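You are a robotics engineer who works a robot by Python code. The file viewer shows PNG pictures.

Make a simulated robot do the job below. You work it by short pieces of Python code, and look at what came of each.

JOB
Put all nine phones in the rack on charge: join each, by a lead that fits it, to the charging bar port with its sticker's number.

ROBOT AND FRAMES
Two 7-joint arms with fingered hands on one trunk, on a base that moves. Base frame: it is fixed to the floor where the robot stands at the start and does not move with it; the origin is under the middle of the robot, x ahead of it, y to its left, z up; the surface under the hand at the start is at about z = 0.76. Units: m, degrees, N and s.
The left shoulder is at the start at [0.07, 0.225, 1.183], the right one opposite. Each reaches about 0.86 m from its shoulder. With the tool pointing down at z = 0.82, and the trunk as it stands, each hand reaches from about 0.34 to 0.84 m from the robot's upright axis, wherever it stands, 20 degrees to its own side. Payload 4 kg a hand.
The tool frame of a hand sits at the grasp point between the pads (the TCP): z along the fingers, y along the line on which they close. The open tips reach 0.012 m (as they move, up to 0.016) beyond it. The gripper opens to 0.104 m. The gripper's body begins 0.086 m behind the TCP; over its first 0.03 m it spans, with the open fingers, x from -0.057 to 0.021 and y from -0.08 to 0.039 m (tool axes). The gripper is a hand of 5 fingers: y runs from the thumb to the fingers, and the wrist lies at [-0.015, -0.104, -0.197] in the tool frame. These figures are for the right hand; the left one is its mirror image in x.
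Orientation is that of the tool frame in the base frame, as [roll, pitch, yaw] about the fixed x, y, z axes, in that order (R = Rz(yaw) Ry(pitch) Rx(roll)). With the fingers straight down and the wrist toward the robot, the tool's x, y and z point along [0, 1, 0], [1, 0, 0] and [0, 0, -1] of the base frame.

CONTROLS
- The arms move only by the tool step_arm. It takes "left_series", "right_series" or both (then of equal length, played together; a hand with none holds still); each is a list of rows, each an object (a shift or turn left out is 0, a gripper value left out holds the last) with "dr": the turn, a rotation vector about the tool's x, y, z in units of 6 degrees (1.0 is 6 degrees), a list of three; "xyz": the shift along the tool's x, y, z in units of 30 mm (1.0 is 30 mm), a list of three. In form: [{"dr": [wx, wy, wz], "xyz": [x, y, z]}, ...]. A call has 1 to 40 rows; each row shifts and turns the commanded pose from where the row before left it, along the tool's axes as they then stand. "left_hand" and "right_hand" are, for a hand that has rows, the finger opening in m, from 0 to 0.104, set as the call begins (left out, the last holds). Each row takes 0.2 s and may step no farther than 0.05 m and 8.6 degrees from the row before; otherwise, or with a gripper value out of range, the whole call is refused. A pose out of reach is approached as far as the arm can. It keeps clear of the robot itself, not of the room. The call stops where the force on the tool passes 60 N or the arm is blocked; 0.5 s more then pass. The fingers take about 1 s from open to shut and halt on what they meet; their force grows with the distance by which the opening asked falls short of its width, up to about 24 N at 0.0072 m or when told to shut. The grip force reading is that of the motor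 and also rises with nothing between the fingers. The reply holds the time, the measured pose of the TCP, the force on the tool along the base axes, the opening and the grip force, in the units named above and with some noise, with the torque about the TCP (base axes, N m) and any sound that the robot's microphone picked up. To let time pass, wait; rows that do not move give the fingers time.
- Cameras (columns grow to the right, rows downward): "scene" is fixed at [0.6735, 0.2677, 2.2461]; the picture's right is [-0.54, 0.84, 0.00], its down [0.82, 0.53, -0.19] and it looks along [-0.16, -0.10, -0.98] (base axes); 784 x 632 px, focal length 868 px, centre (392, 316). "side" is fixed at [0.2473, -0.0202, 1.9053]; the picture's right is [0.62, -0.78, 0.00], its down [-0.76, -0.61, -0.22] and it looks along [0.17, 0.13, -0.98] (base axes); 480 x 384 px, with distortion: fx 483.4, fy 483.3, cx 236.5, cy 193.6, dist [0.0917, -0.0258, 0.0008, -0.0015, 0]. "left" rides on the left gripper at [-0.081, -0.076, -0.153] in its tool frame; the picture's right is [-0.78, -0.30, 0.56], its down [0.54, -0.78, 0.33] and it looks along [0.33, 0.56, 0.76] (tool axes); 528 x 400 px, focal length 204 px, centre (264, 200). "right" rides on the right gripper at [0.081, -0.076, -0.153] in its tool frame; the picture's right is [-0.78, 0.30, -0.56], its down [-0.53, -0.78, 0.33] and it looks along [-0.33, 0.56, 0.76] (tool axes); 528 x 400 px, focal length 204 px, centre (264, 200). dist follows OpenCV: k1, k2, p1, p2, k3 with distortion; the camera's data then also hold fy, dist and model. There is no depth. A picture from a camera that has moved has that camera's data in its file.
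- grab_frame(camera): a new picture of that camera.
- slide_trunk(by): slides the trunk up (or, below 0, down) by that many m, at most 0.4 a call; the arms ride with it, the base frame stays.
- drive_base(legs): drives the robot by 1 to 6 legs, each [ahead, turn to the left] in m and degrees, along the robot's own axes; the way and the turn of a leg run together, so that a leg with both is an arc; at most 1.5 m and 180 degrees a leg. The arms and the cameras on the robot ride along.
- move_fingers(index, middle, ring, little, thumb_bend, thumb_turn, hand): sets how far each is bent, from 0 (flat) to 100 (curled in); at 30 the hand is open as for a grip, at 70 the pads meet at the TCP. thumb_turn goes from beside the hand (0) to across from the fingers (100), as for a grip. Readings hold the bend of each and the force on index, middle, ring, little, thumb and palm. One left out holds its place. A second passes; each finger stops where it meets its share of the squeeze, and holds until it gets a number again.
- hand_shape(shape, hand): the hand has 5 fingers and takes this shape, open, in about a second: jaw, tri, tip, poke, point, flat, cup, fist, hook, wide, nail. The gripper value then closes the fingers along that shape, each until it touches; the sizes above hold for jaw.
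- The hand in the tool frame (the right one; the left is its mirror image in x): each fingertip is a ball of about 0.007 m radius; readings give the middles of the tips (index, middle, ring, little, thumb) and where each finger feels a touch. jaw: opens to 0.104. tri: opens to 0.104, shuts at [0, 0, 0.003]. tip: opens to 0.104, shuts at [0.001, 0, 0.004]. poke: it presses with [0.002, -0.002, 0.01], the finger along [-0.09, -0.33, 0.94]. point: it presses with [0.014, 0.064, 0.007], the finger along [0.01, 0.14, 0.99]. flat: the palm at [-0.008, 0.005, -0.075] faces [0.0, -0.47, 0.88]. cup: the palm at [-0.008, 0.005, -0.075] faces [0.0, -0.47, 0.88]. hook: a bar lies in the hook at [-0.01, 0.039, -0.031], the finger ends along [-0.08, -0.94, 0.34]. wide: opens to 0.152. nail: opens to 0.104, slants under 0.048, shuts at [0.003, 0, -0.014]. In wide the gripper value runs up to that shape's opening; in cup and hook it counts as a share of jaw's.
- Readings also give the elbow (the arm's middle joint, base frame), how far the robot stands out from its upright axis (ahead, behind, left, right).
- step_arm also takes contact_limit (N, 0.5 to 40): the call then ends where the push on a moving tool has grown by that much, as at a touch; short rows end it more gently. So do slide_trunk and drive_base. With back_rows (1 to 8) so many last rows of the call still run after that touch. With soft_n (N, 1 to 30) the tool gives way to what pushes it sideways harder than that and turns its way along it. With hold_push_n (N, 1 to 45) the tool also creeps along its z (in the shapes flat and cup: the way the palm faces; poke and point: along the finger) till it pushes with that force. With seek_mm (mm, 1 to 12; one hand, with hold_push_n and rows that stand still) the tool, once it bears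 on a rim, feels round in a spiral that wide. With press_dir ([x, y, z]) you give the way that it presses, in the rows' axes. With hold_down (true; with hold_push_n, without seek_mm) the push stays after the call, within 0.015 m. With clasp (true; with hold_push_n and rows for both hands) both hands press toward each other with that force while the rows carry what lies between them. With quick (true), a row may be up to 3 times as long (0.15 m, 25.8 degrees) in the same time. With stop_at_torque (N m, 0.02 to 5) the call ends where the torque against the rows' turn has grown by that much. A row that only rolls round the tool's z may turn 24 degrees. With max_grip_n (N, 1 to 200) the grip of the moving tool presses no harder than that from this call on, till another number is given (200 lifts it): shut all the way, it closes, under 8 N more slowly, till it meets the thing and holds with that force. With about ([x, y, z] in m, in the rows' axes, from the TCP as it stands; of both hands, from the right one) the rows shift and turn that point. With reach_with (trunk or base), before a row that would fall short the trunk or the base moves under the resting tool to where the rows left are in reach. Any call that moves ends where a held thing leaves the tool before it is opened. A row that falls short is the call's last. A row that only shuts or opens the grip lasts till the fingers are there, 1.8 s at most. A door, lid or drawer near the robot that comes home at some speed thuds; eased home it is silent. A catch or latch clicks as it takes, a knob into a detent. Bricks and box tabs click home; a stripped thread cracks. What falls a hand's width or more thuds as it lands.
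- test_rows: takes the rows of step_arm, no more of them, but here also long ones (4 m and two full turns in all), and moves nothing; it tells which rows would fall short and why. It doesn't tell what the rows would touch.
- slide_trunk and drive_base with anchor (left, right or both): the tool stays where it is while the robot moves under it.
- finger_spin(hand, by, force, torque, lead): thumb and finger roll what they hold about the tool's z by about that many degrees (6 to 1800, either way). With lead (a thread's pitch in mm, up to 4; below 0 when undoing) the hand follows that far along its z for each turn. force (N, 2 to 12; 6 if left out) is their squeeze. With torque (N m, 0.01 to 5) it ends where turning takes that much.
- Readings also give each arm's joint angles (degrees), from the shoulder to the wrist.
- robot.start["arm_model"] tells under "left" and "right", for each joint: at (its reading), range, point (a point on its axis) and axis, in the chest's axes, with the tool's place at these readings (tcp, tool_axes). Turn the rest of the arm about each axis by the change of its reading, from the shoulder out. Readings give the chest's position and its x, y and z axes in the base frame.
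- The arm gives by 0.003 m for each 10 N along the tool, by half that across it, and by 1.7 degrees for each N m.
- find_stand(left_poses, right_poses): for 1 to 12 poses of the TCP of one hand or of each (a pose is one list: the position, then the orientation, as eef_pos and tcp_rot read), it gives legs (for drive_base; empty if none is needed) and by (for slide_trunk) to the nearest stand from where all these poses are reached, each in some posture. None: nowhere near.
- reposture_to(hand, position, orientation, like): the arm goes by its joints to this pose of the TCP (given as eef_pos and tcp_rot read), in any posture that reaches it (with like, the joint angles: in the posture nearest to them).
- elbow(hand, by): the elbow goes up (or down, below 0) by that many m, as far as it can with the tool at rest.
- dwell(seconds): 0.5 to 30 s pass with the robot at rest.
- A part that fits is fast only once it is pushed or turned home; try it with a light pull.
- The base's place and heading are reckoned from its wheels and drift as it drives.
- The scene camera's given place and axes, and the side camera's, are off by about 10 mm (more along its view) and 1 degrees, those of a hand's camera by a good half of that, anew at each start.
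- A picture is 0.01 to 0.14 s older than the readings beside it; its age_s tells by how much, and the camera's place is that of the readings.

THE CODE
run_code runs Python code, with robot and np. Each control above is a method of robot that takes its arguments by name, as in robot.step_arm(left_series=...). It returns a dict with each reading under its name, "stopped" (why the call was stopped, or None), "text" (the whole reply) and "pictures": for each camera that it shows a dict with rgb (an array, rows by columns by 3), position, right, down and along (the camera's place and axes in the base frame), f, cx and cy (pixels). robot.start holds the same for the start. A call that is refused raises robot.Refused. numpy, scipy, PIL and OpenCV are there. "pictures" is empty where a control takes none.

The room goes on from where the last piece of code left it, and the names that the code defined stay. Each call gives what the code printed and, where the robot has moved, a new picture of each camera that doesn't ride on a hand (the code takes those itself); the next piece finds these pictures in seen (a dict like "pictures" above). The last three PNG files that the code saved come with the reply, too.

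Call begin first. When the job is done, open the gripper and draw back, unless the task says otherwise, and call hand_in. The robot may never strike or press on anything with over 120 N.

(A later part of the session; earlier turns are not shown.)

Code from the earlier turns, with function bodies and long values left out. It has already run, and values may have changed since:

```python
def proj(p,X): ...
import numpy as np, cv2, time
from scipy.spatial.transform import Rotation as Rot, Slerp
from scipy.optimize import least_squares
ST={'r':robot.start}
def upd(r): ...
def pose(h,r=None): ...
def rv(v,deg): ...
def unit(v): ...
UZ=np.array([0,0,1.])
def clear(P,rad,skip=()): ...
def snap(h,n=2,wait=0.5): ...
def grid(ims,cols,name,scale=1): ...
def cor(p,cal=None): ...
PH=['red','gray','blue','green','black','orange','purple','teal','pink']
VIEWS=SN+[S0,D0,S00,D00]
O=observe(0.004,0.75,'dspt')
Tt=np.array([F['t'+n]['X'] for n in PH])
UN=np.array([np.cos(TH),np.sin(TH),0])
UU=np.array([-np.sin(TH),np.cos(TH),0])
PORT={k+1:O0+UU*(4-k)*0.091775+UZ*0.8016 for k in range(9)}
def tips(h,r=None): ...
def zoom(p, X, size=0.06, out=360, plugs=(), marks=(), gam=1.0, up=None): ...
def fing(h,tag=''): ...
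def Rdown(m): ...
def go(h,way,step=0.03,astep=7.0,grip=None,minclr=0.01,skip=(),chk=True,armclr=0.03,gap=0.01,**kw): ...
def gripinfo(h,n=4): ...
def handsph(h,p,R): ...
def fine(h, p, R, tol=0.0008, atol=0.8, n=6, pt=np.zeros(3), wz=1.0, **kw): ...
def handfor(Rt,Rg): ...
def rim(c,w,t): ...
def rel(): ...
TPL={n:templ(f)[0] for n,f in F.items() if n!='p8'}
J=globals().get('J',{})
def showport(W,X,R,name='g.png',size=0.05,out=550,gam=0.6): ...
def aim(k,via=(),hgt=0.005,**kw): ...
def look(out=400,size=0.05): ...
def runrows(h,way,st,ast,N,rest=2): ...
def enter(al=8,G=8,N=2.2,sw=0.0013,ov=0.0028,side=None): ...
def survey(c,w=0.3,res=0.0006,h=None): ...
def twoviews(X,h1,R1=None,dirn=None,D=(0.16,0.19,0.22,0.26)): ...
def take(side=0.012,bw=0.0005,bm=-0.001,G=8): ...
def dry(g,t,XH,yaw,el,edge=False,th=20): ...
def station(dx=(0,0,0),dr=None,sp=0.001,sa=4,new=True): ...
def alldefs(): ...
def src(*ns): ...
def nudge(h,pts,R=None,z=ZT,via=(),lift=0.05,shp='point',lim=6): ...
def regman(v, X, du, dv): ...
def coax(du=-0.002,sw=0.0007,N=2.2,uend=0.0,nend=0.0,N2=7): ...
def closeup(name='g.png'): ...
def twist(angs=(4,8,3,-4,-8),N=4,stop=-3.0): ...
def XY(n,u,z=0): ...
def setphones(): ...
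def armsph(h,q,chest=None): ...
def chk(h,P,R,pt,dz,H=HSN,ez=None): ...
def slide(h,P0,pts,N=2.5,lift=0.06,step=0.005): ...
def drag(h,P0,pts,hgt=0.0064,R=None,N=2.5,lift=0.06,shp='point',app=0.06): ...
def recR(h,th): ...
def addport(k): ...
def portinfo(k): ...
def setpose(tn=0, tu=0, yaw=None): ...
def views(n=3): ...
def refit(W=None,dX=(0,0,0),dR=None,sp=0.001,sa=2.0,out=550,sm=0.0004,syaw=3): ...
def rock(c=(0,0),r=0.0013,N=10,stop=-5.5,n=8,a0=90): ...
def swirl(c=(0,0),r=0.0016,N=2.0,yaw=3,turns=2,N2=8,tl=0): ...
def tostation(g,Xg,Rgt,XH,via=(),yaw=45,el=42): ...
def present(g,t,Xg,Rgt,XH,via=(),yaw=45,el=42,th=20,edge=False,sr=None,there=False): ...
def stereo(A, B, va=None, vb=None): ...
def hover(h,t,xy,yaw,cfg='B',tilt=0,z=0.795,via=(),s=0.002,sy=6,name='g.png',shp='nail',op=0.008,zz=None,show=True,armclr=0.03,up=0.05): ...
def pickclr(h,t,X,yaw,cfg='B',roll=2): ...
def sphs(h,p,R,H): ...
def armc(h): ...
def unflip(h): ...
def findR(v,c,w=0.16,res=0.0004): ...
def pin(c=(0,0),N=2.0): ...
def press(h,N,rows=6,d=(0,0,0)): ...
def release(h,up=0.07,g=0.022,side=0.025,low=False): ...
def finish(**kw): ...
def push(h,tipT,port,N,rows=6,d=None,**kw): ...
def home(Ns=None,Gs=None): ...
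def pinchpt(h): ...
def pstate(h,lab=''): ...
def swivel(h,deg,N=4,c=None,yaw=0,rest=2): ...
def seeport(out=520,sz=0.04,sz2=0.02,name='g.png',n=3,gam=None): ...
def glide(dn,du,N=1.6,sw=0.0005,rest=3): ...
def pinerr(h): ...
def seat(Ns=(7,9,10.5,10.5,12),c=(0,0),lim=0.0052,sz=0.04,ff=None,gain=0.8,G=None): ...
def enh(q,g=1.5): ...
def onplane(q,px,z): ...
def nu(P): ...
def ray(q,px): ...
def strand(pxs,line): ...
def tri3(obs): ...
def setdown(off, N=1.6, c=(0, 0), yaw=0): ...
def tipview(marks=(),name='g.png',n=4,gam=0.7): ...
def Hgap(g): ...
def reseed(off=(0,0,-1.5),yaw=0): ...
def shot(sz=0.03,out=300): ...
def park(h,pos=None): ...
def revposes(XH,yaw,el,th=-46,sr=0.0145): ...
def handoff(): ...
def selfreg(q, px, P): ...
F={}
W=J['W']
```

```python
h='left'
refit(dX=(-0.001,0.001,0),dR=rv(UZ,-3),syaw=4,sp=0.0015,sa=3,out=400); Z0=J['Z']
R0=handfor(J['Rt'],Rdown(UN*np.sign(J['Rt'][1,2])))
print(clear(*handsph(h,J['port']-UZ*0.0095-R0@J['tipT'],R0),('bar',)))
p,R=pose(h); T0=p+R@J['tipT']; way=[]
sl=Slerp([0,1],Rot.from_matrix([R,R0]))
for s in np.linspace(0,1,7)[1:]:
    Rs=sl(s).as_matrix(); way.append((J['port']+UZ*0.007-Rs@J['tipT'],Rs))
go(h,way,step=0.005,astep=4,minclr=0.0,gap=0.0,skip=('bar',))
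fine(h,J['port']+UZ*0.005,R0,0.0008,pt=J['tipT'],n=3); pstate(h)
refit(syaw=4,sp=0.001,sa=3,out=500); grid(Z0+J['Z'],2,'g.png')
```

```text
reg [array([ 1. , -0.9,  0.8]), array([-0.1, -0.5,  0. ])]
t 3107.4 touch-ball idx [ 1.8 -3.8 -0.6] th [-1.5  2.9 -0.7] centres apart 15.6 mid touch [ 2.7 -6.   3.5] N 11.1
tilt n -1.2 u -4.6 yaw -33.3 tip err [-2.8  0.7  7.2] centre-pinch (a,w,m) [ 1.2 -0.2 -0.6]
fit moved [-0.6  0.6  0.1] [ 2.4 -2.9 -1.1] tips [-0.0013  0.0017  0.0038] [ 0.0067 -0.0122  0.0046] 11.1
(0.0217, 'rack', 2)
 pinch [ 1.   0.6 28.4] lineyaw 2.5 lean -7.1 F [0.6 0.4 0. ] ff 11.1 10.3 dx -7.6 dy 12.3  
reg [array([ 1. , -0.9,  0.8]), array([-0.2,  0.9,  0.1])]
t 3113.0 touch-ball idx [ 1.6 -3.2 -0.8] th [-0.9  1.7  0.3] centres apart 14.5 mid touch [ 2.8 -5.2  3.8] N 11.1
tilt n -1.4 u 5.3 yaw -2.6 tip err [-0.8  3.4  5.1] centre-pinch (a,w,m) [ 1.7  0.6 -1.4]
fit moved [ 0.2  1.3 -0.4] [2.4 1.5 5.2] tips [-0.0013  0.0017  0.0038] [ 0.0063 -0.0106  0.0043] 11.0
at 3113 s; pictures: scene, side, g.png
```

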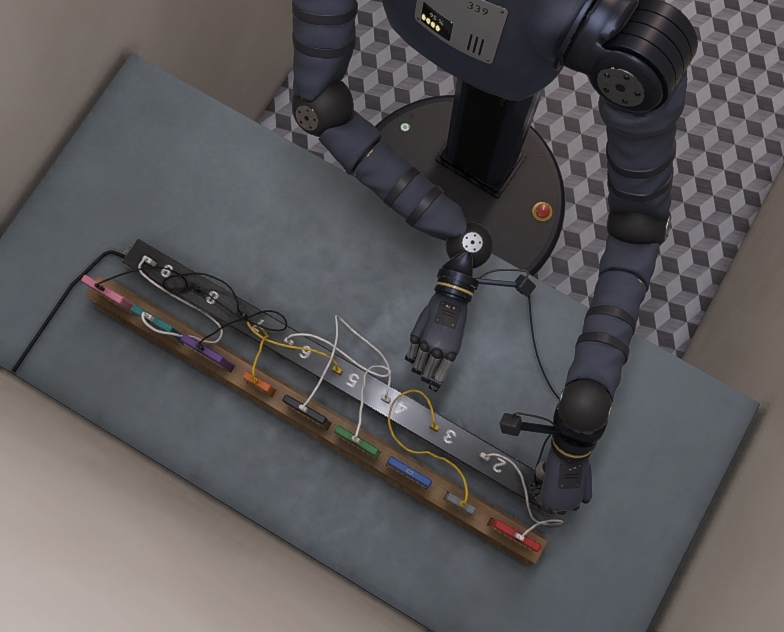

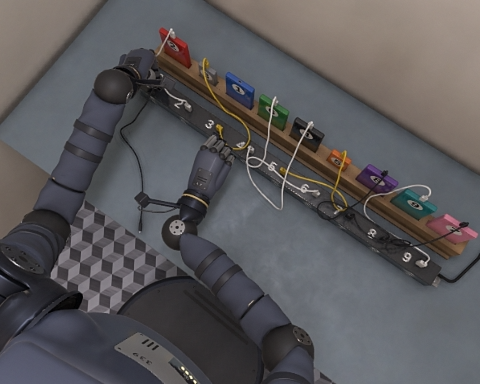

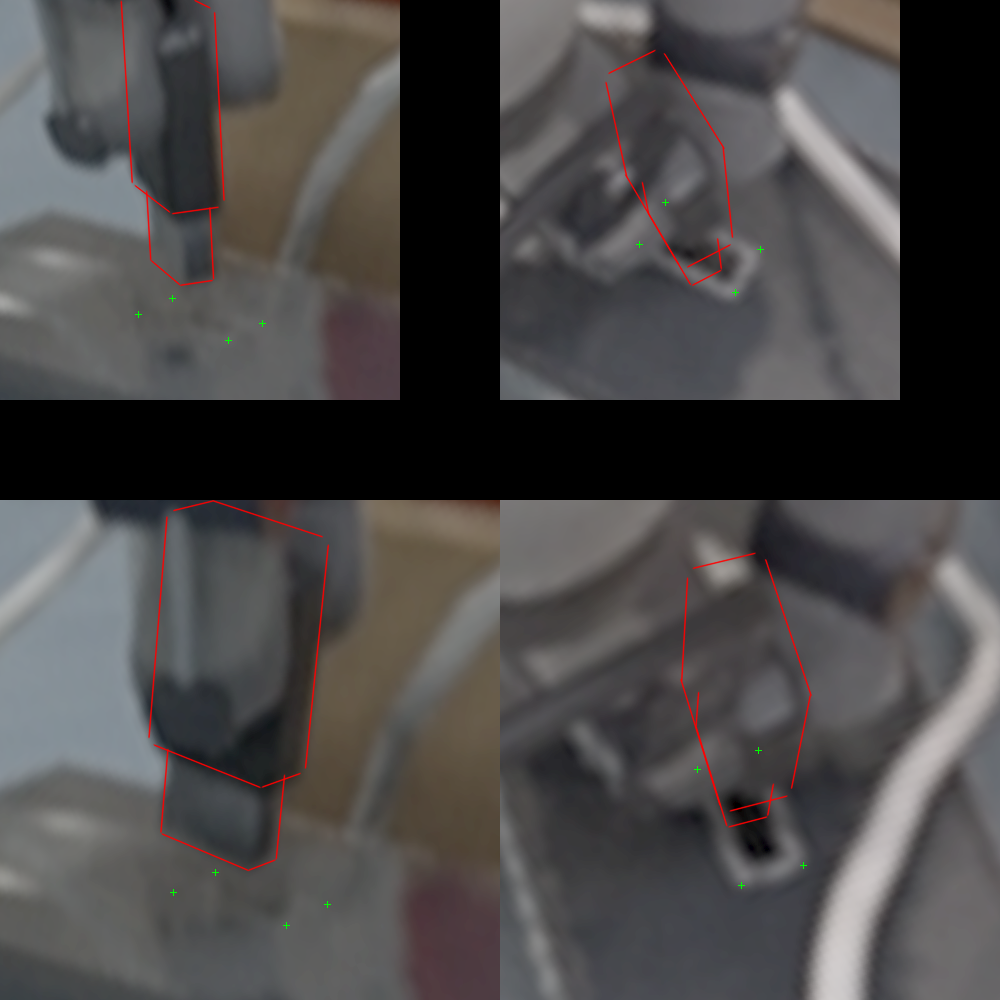

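```python
d=enter(ov=0.0032); pstate('left'); print(d)
```

```text
edge [-0.   3.   1.5]
touch [-0.5  2.6  1. ] [0.1 0.3 1.8]
slid edge [-0.5  9.2  0.9] [ 0.  -2.3  2.5]
4.5N edge [0.2 8.6 0. ] [-0.3 -1.7  3.2]
upright tip [-1.9  1.2  0.9] [-0.5 -0.1  4.8]
push 7 err [-1.3  1.3  0.7] F(n,u,z) [-0.9  0.1  5.9] ff 12.0 11.1 dx -8.9 heard None 
 pinch [-1.   0.3 24.9] lineyaw 4.5 lean -11.7 F [-0.9  0.1  5.9] ff 12.0 11.1 dx -8.9 dy 13.1  
0.7
at 3133 s; pictures: scene, side, g.png
```

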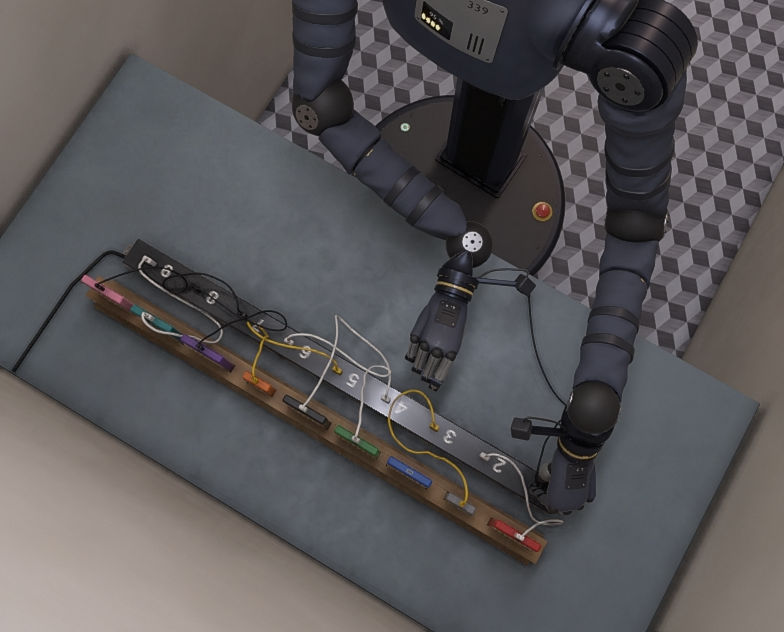

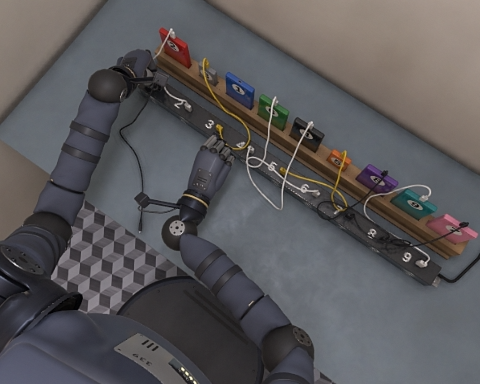

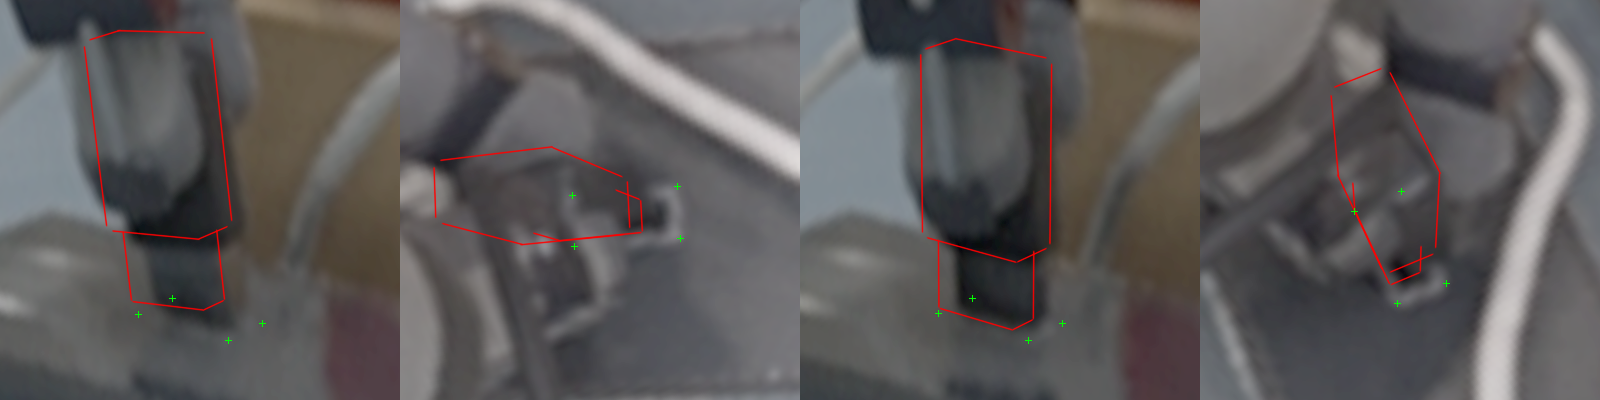

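```python
r,Fm=runrows(h,[pose(h)],1,1,3,4); pstate(h)
refit(dR=rv(UN,-4),dX=(0.0003,-0.0008,0),syaw=4,sp=0.001,sa=3,out=500); Z=J['Z']
W=J['W']; grid(Z+[enh(zoom(w_,J['port']+UZ*0.005,0.03,500,gam=0.7),1.2) for w_ in W],2,'g.png')
```

```text
pinch [-1.3 -0.1 25.2] lineyaw 4.2 lean -11.7 F [-0.5 -0.   4.2] ff 11.9 10.5 dx -8.9 dy 13.1  
reg [array([0.6, 0.5, 2. ]), array([-0.4,  0.7, -0. ])]
t 3135.0 touch-ball idx [ 1.6 -3.2  0.2] th [-1.4  1.6 -1.6] centres apart 14.9 mid touch [ 2.5 -5.7  3.3] N 11.9
tilt n -0.7 u -4.5 yaw -1.2 tip err [-2.4 -2.3  1.3] centre-pinch (a,w,m) [ 1.7 -0.1 -1.2]
fit moved [-0.2 -0.4  0. ] [ 1.1  0.7 -0.8] tips [-0.0017  0.0012  0.0026] [ 0.0065 -0.011   0.0053] 11.9
at 3135 s; pictures: scene, side, g.png
```

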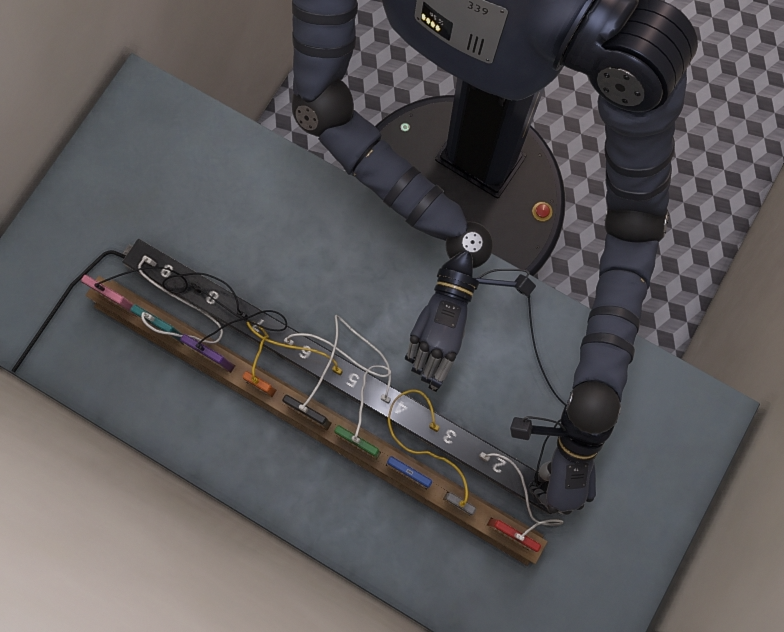

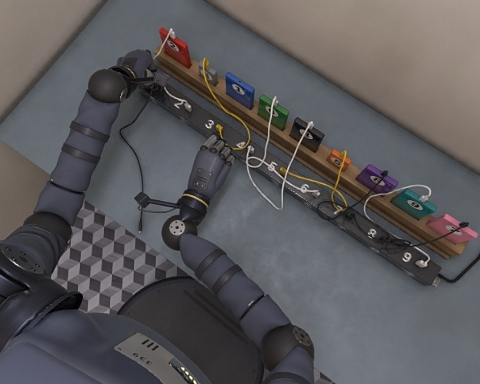

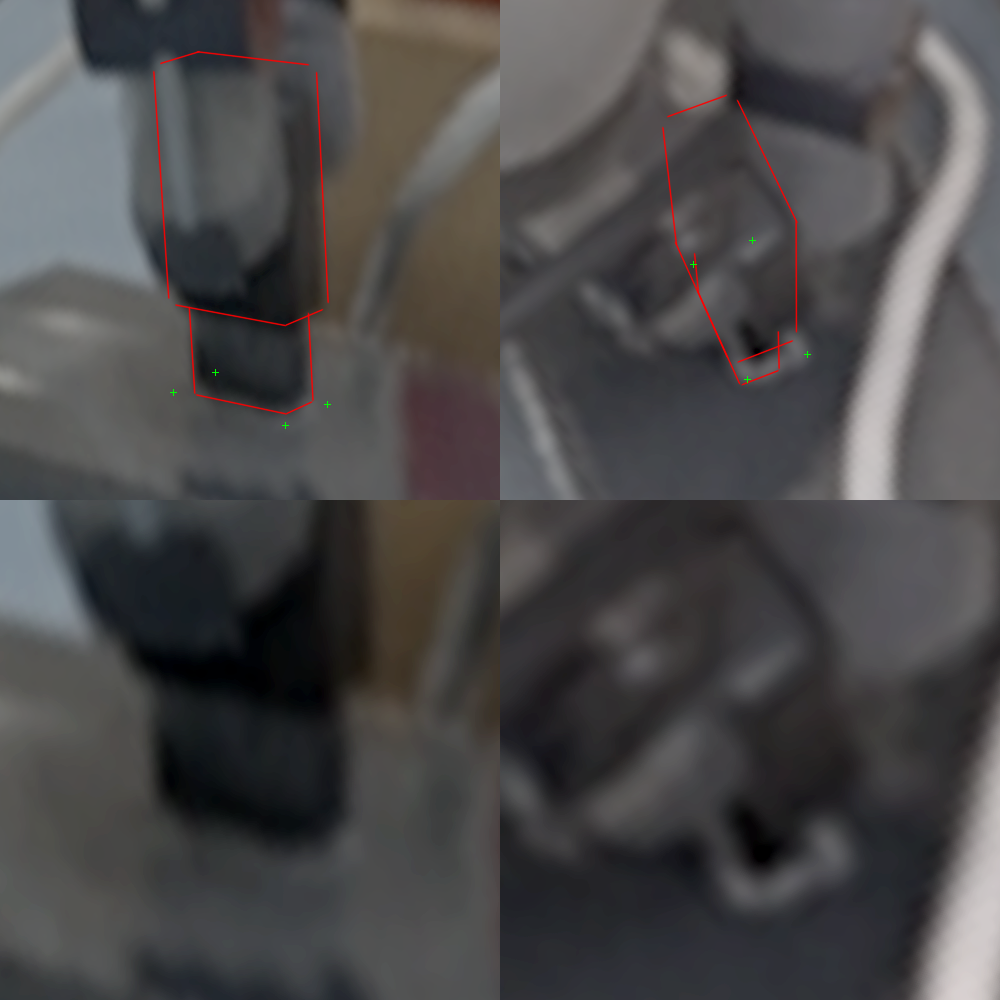

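```python
ims=[]
for y_ in (-4,-4):
    swivel(h,0,4,None,yaw=y_,rest=4); ims.append(enh(zoom(cor(snap('left',2,0)),J['port']+UZ*0.005,0.03,450,gam=0.7),1.2))
    if pinerr(h)[2]<0.0225: break
ims.append(enh(zoom(cor(snap('right',2,0)),J['port']+UZ*0.008,0.04,450,gam=0.7),1.2)); grid(ims,3,'g.png')
```

```text
swivel pinch [-0.9  0.2 24.7] lineyaw 1.9 lean -12.3 F [-0.7  0.1  4.1] ff 11.8 10.5 dx -8.2 dy 12.2  
swivel pinch [-0.4  0.4 23.6] lineyaw -2.6 lean -12.7 F [-0.   0.4  4.2] ff 11.7 10.4 dx -8.2 dy 12.2
at 3139 s; pictures: scene, side, g.png
```

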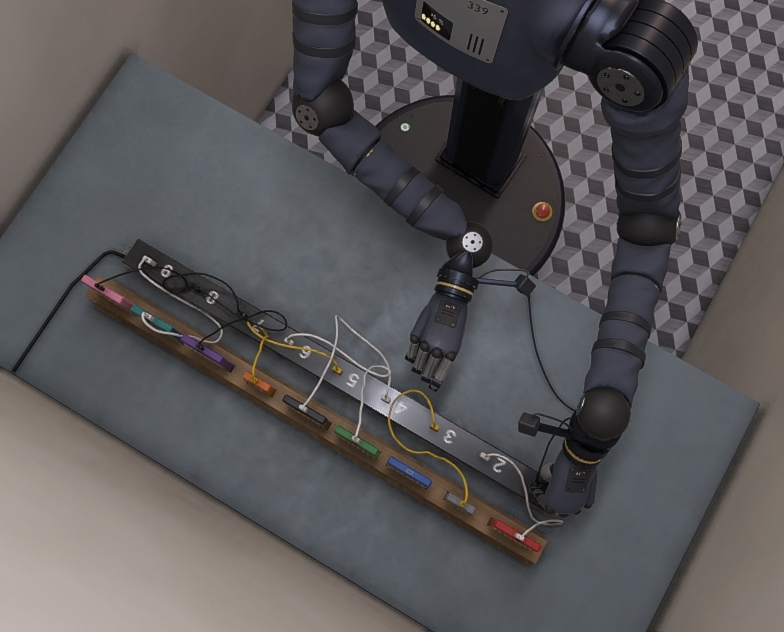

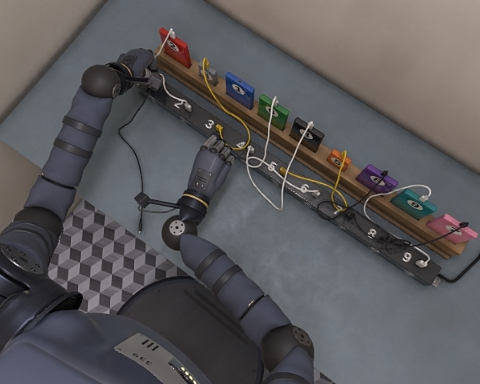

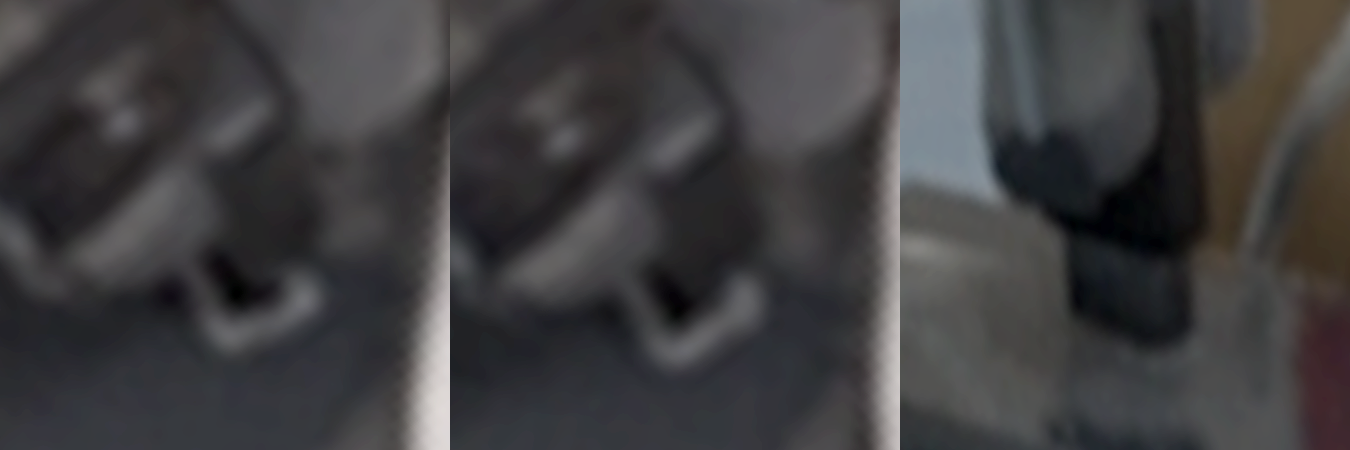

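```python
for y_,c_ in ((-3,(-0.0003,-0.0005)),(-3,(-0.0003,-0.001)),(3,(0,-0.0005))):
    swivel(h,0,5,c_,yaw=y_,rest=4)
    if pinerr(h)[2]<0.0205: break
grid([enh(zoom(cor(snap(c,2,0)),J['port']+UZ*0.008,0.04,450,gam=0.7),1.2) for c in ('left','right')],2,'g.png')
```

```text
swivel pinch [-0.3  0.2 23.6] lineyaw -5.1 lean -12.9 F [-0.3  0.6  4.9] ff 11.7 10.5 dx -8.2 dy 12.2  
swivel pinch [ 0.1 -0.6 24.9] lineyaw -11.6 lean -13.5 F [-0.7  0.8  4.7] ff 11.5 10.9 dx -9.3 dy 12.8  
swivel pinch [ 0.  -0.6 24.9] lineyaw -8.6 lean -13.0 F [-1.3  0.6  5.1] ff 11.4 10.7 dx -9.3 dy 12.8
at 3143 s; pictures: scene, side, g.png
```

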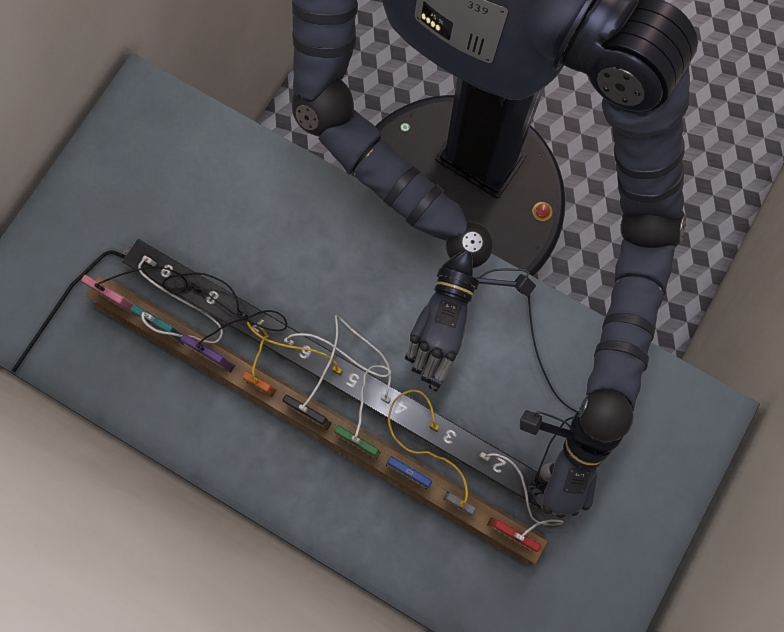

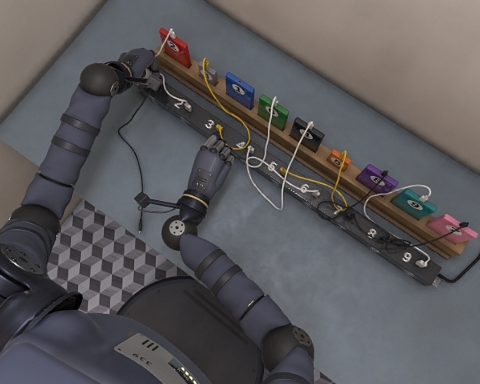

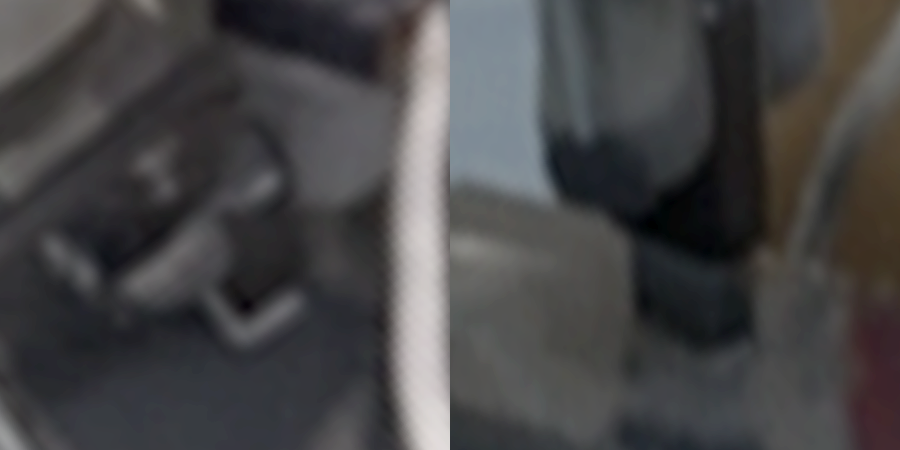

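```python
swivel(h,0,3,(-0.0008,0.0006),yaw=4,rest=4)
W=views(4); J['W']=W; print([((w_['position']-J['port'])*1000).round() for w_ in W])
Rp=Rdown(UN); Xp=J['port']+UZ*(0.0125+0.0095-0.001)
rm=rim(J['port'],0.0125,0.005)
grid([zoom(w_,J['port']+UZ*0.010,0.04,560,[('A',Xp,Rp)],rm,gam=0.6) for w_ in W]+[enh(zoom(w_,J['port']+UZ*0.010,0.04,560,gam=0.6),1.2) for w_ in W],2,'g.png')
```

```text
swivel pinch [-0.4 -1.4 24.7] lineyaw -4.5 lean -12.6 F [-0.6  0.   3.1] ff 11.5 10.3 dx -9.3 dy 12.8  
reg [array([0.5, 0.6, 2.1]), array([-0.2, -0. , -0. ])]
[array([-212., -183.,  113.]), array([-38., -71., 201.])]
at 3145 s; pictures: scene, side, g.png
```

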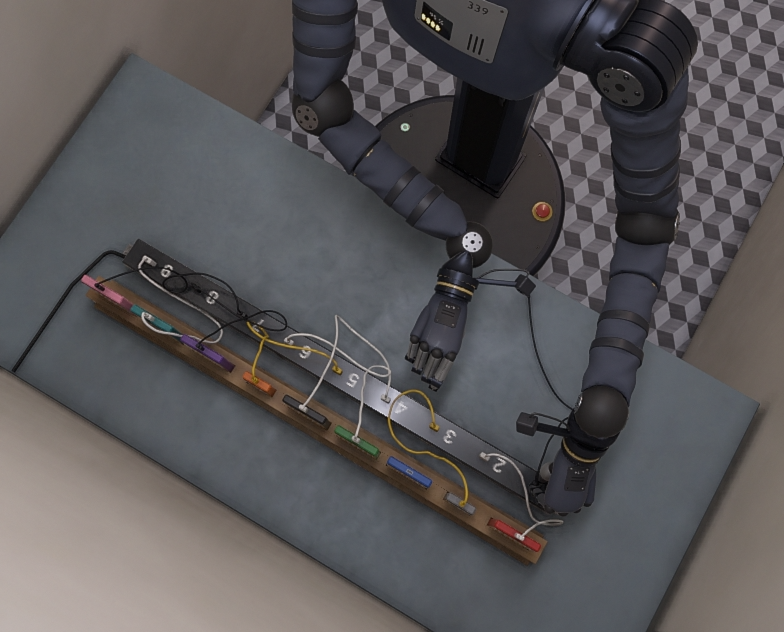

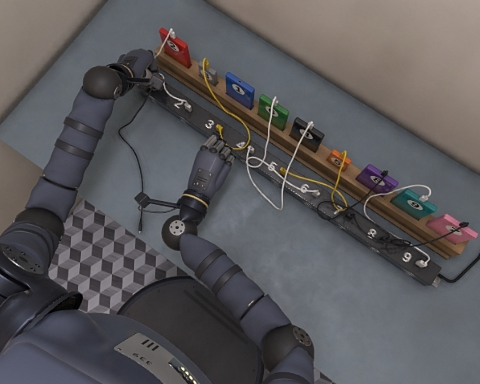

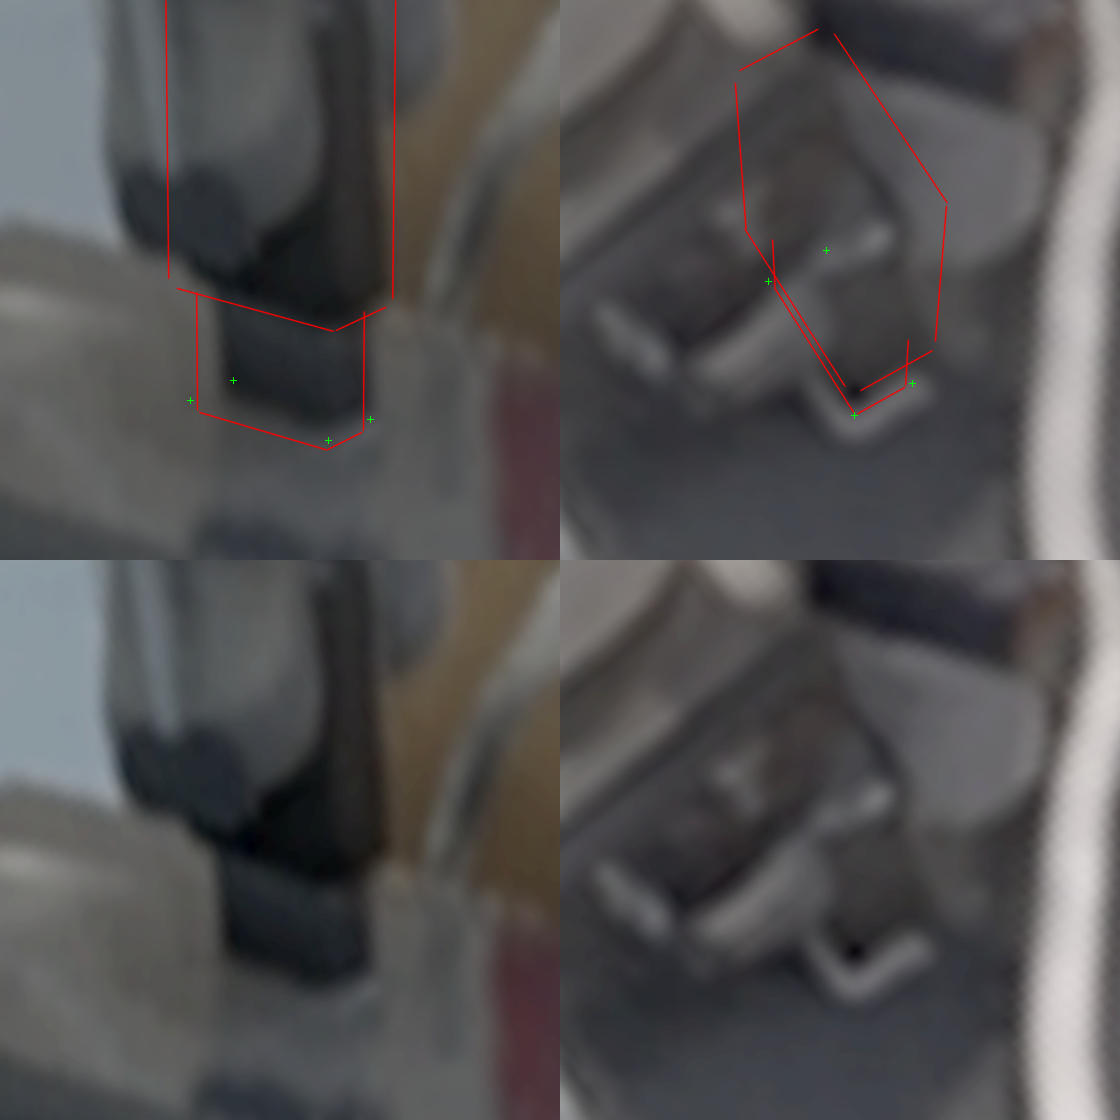

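```python
def pline(h):
    p,R=pose(h); T=np.array(ST['r'][h+'_fingertips']); d=unit(R@(T[0]-T[4])); return np.degrees([np.arctan2(d@UU,d@UN),np.arcsin(d[2])]).round(1)
print(pline(h)); A_=gripinfo(h,4); p,R=pose(h); print([nu(p+R@A_[i:i+3]) for i in (0,3)], [nu(t_) for t_ in tips(h)[[0,4]]])
ims=[]
for tn in (0,-5,-10):
    Rp=rv(UU,tn)@Rdown(UN); Xp=J['port']+UZ*0.0003-Rp[:,0]*0.022
    ims+=[zoom(w_,J['port']+UZ*0.014,0.05,450,[('A',Xp,Rp)],rm,gam=0.6) for w_ in W]
grid(ims[::2]+ims[1::2],3,'g.png')
```

```text
[-4.5 14. ]
t 3146.5 touch-ball idx [ 1.7 -3.5  0.3] th [-2.3  3.6 -0.2] centres apart 15.9 mid touch [ 2.6 -5.1  3.4] N 11.4
[array([ 3.4, -2.4, 25.9]), array([-3.9, -0.9, 23.5])] [array([ 7.2, -2. , 26.6]), array([-8.1, -0.8, 22.8])]
at 3147 s; pictures: scene, side, g.png
```

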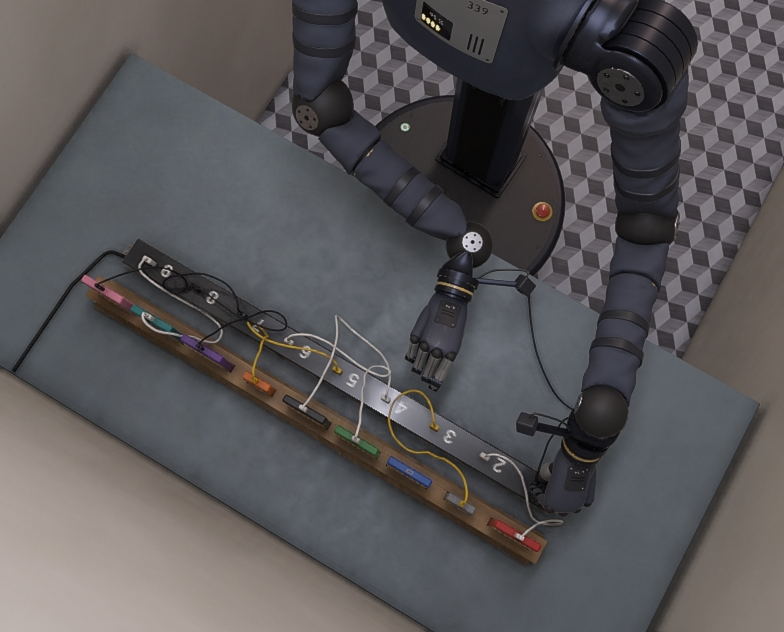

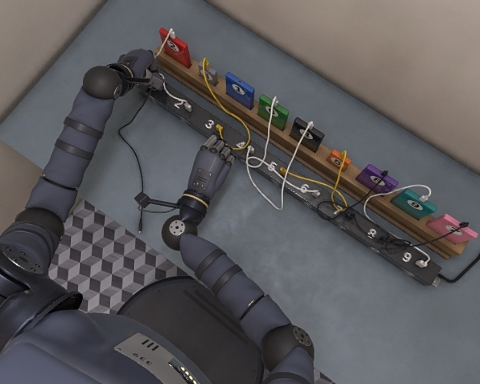

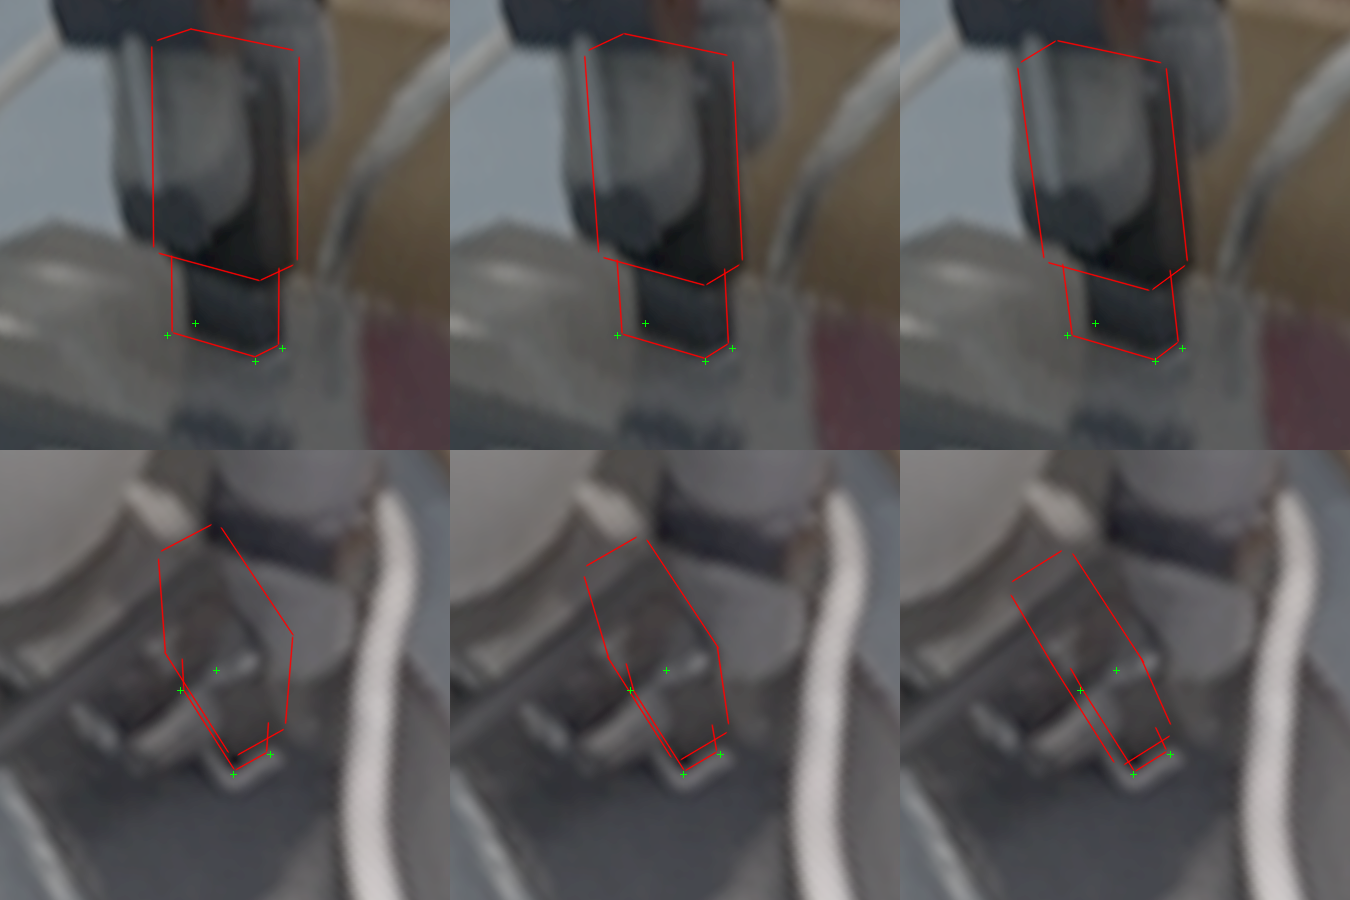

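```python
def tilt(h,dn=0,du=0,yaw=0,N=4,rest=4,d=(0,0),z=0.0):
    # turn the hand about the port's mouth: dn/du lean the top toward +n/+u
    p,R=pose(h); P=J['port']+UZ*z; way=[]
    for s in np.linspace(0,1,max(2,int(max(abs(dn),abs(du),abs(yaw))/1.2)+1))[1:]:
        Q=rv(UZ,yaw*s)@rv(UU,dn*s)@rv(UN,-du*s); way.append((P+Q@(p-P)+(UN*d[0]+UU*d[1])*s,Q@R))
    r,Fm=runrows(h,way,0.002,1.6,N,rest); pstate(h,'tilt'); print('   line',pline(h)); return r
def two(sz=0.04,out=450): return [enh(zoom(cor(snap(c,2,0)),J['port']+UZ*0.012,sz,out,gam=0.6),1.2) for c in ('right','left')]
tilt(h,dn=4,N=4); ims=two(); tilt(h,dn=3,N=4); ims+=two(); grid(ims[::2]+ims[1::2],2,'g.png')
```

```text
tilt pinch [ 0.5 -1.3 24.4] lineyaw -4.3 lean -12.8 F [-0.7 -0.2  3.8] ff 11.3 10.9 dx -9.3 dy 12.8  
   line [-4.3 10.3]
tilt pinch [ 1.5 -1.8 25.9] lineyaw -4.3 lean -12.9 F [0.2 0.5 3.8] ff 11.6 10.3 dx -9.3 dy 12.8  
   line [-4.3  7. ]
at 3150 s; pictures: scene, side, g.png
```

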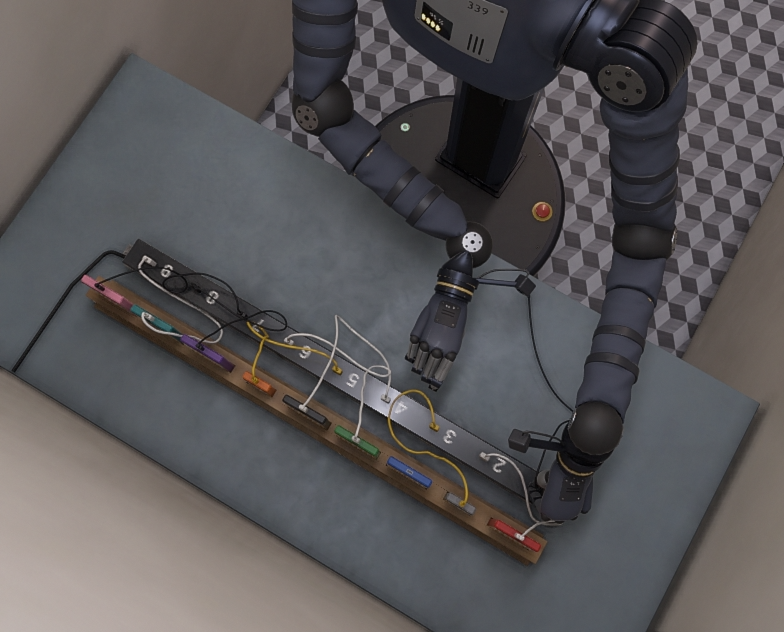

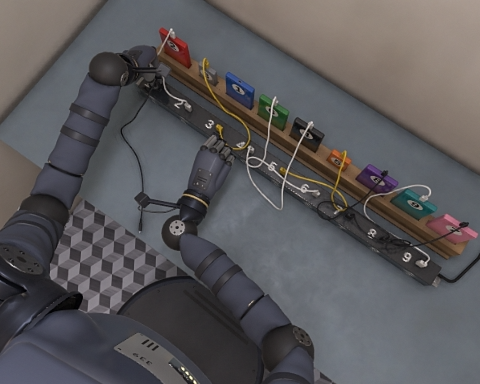

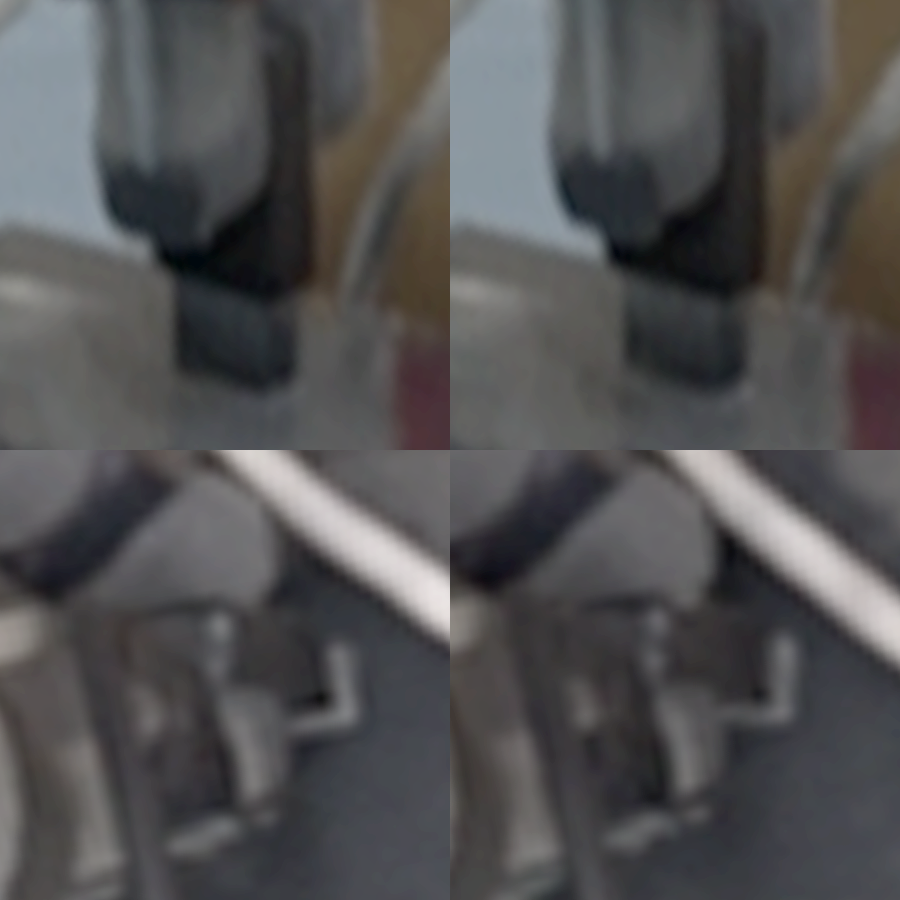

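```python
ims=[]
for k in range(3):
    tilt(h,yaw=4,N=4,d=(0,0.0004)); ims+=two(out=400)
    if pinerr(h)[2]<0.022: break
grid(ims[::2]+ims[1::2],len(ims)//2,'g.png')
```

```text
tilt pinch [ 1.5  0.6 23.8] lineyaw -4.5 lean -13.0 F [ 0.  -0.5  4.3] ff 11.7 10.5 dx -10.0 dy 12.0  
   line [-4.5  5.9]
tilt pinch [ 1.9  0.9 23.5] lineyaw -0.5 lean -12.7 F [-0.8 -0.4  2.5] ff 10.8 12.2 dx -10.0 dy 12.0  
   line [-0.5  5.7]
tilt pinch [ 3.   1.6 23.1] lineyaw 3.4 lean -12.5 F [-1.4 -0.5  3.5] ff 10.8 11.8 dx -10.0 dy 12.0  
   line [3.4 6. ]
at 3155 s; pictures: scene, side, g.png
```

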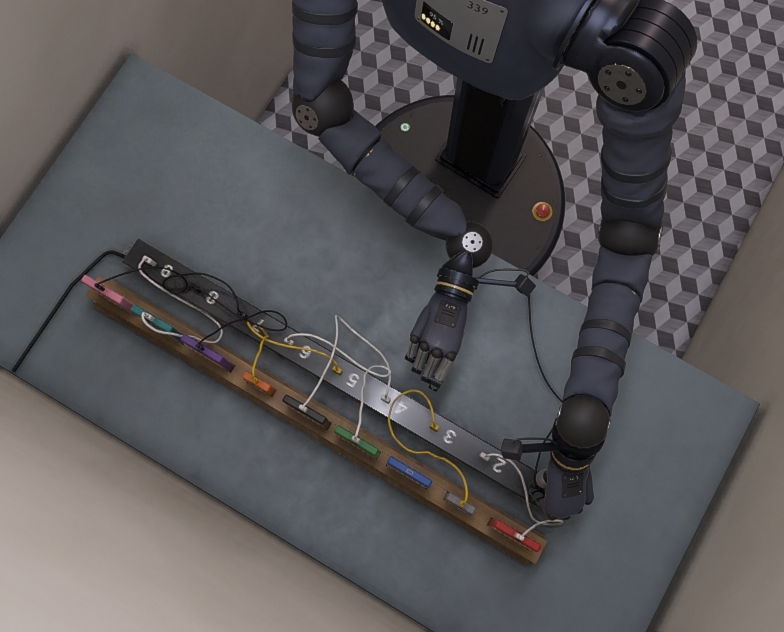

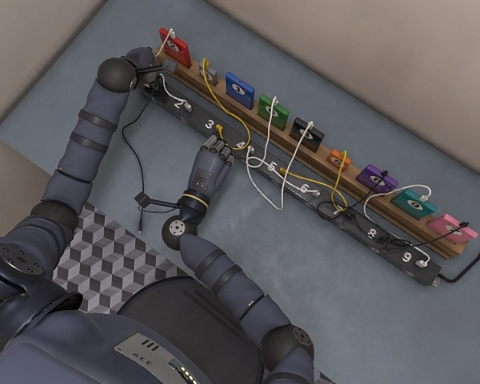

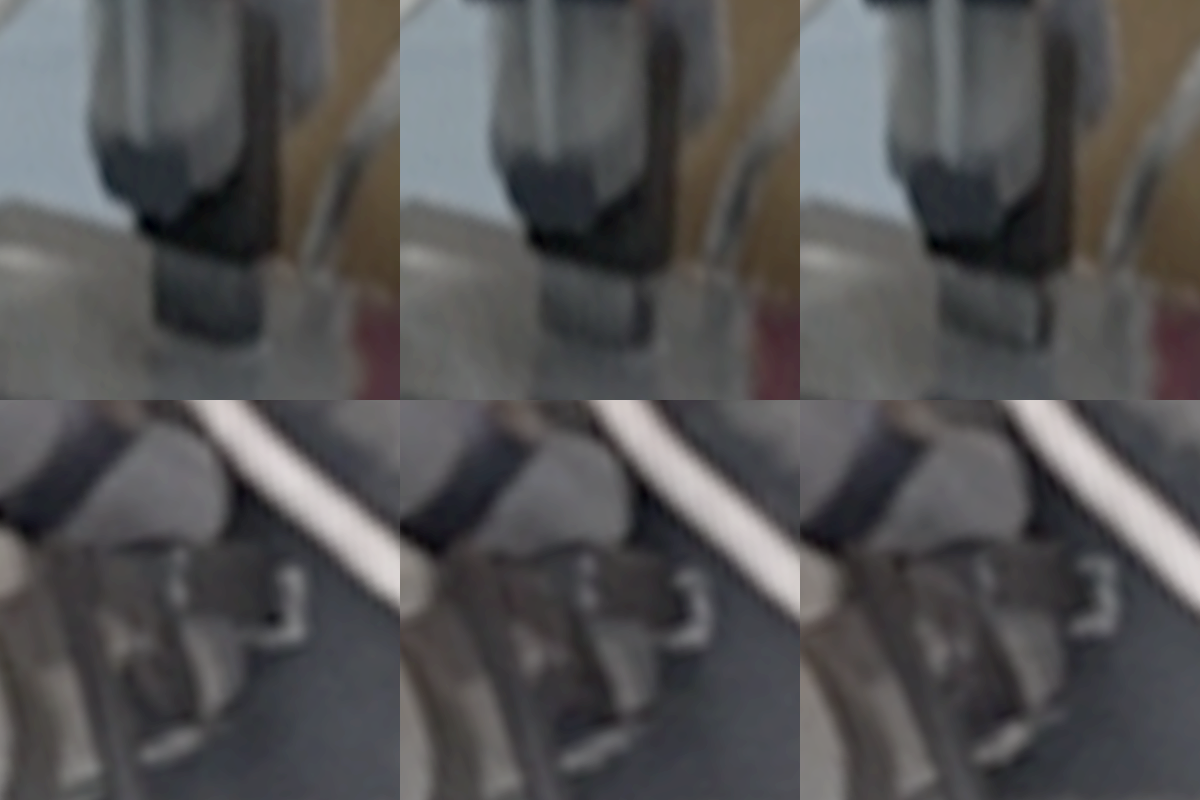

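```python
ims=[]
tilt(h,N=5,dn=-1.5,d=(-0.0011,-0.0008)); ims+=two(out=400)
Fm=ST['r'][h+'_mean force']; tilt(h,N=7,yaw=-2,d=(np.clip(np.dot(Fm,UN)*0.0007,-0.001,0.001),np.clip(np.dot(Fm,UU)*0.0007,-0.001,0.001)),rest=6); ims+=two(out=400)
grid(ims[::2]+ims[1::2],len(ims)//2,'g.png')
```

```text
tilt pinch [ 1.  -0.1 21.7] lineyaw 3.5 lean -12.5 F [-0.7 -0.3  4.3] ff 11.4 11.6 dx -10.0 dy 12.0  
   line [3.5 7.2]
tilt pinch [ 0.3  0.2 21.9] lineyaw 1.4 lean -12.6 F [-0.5 -0.3  5.8] ff 11.5 11.7 dx -10.0 dy 12.0  
   line [1.4 7.5]
at 3158 s; pictures: scene, side, g.png
```

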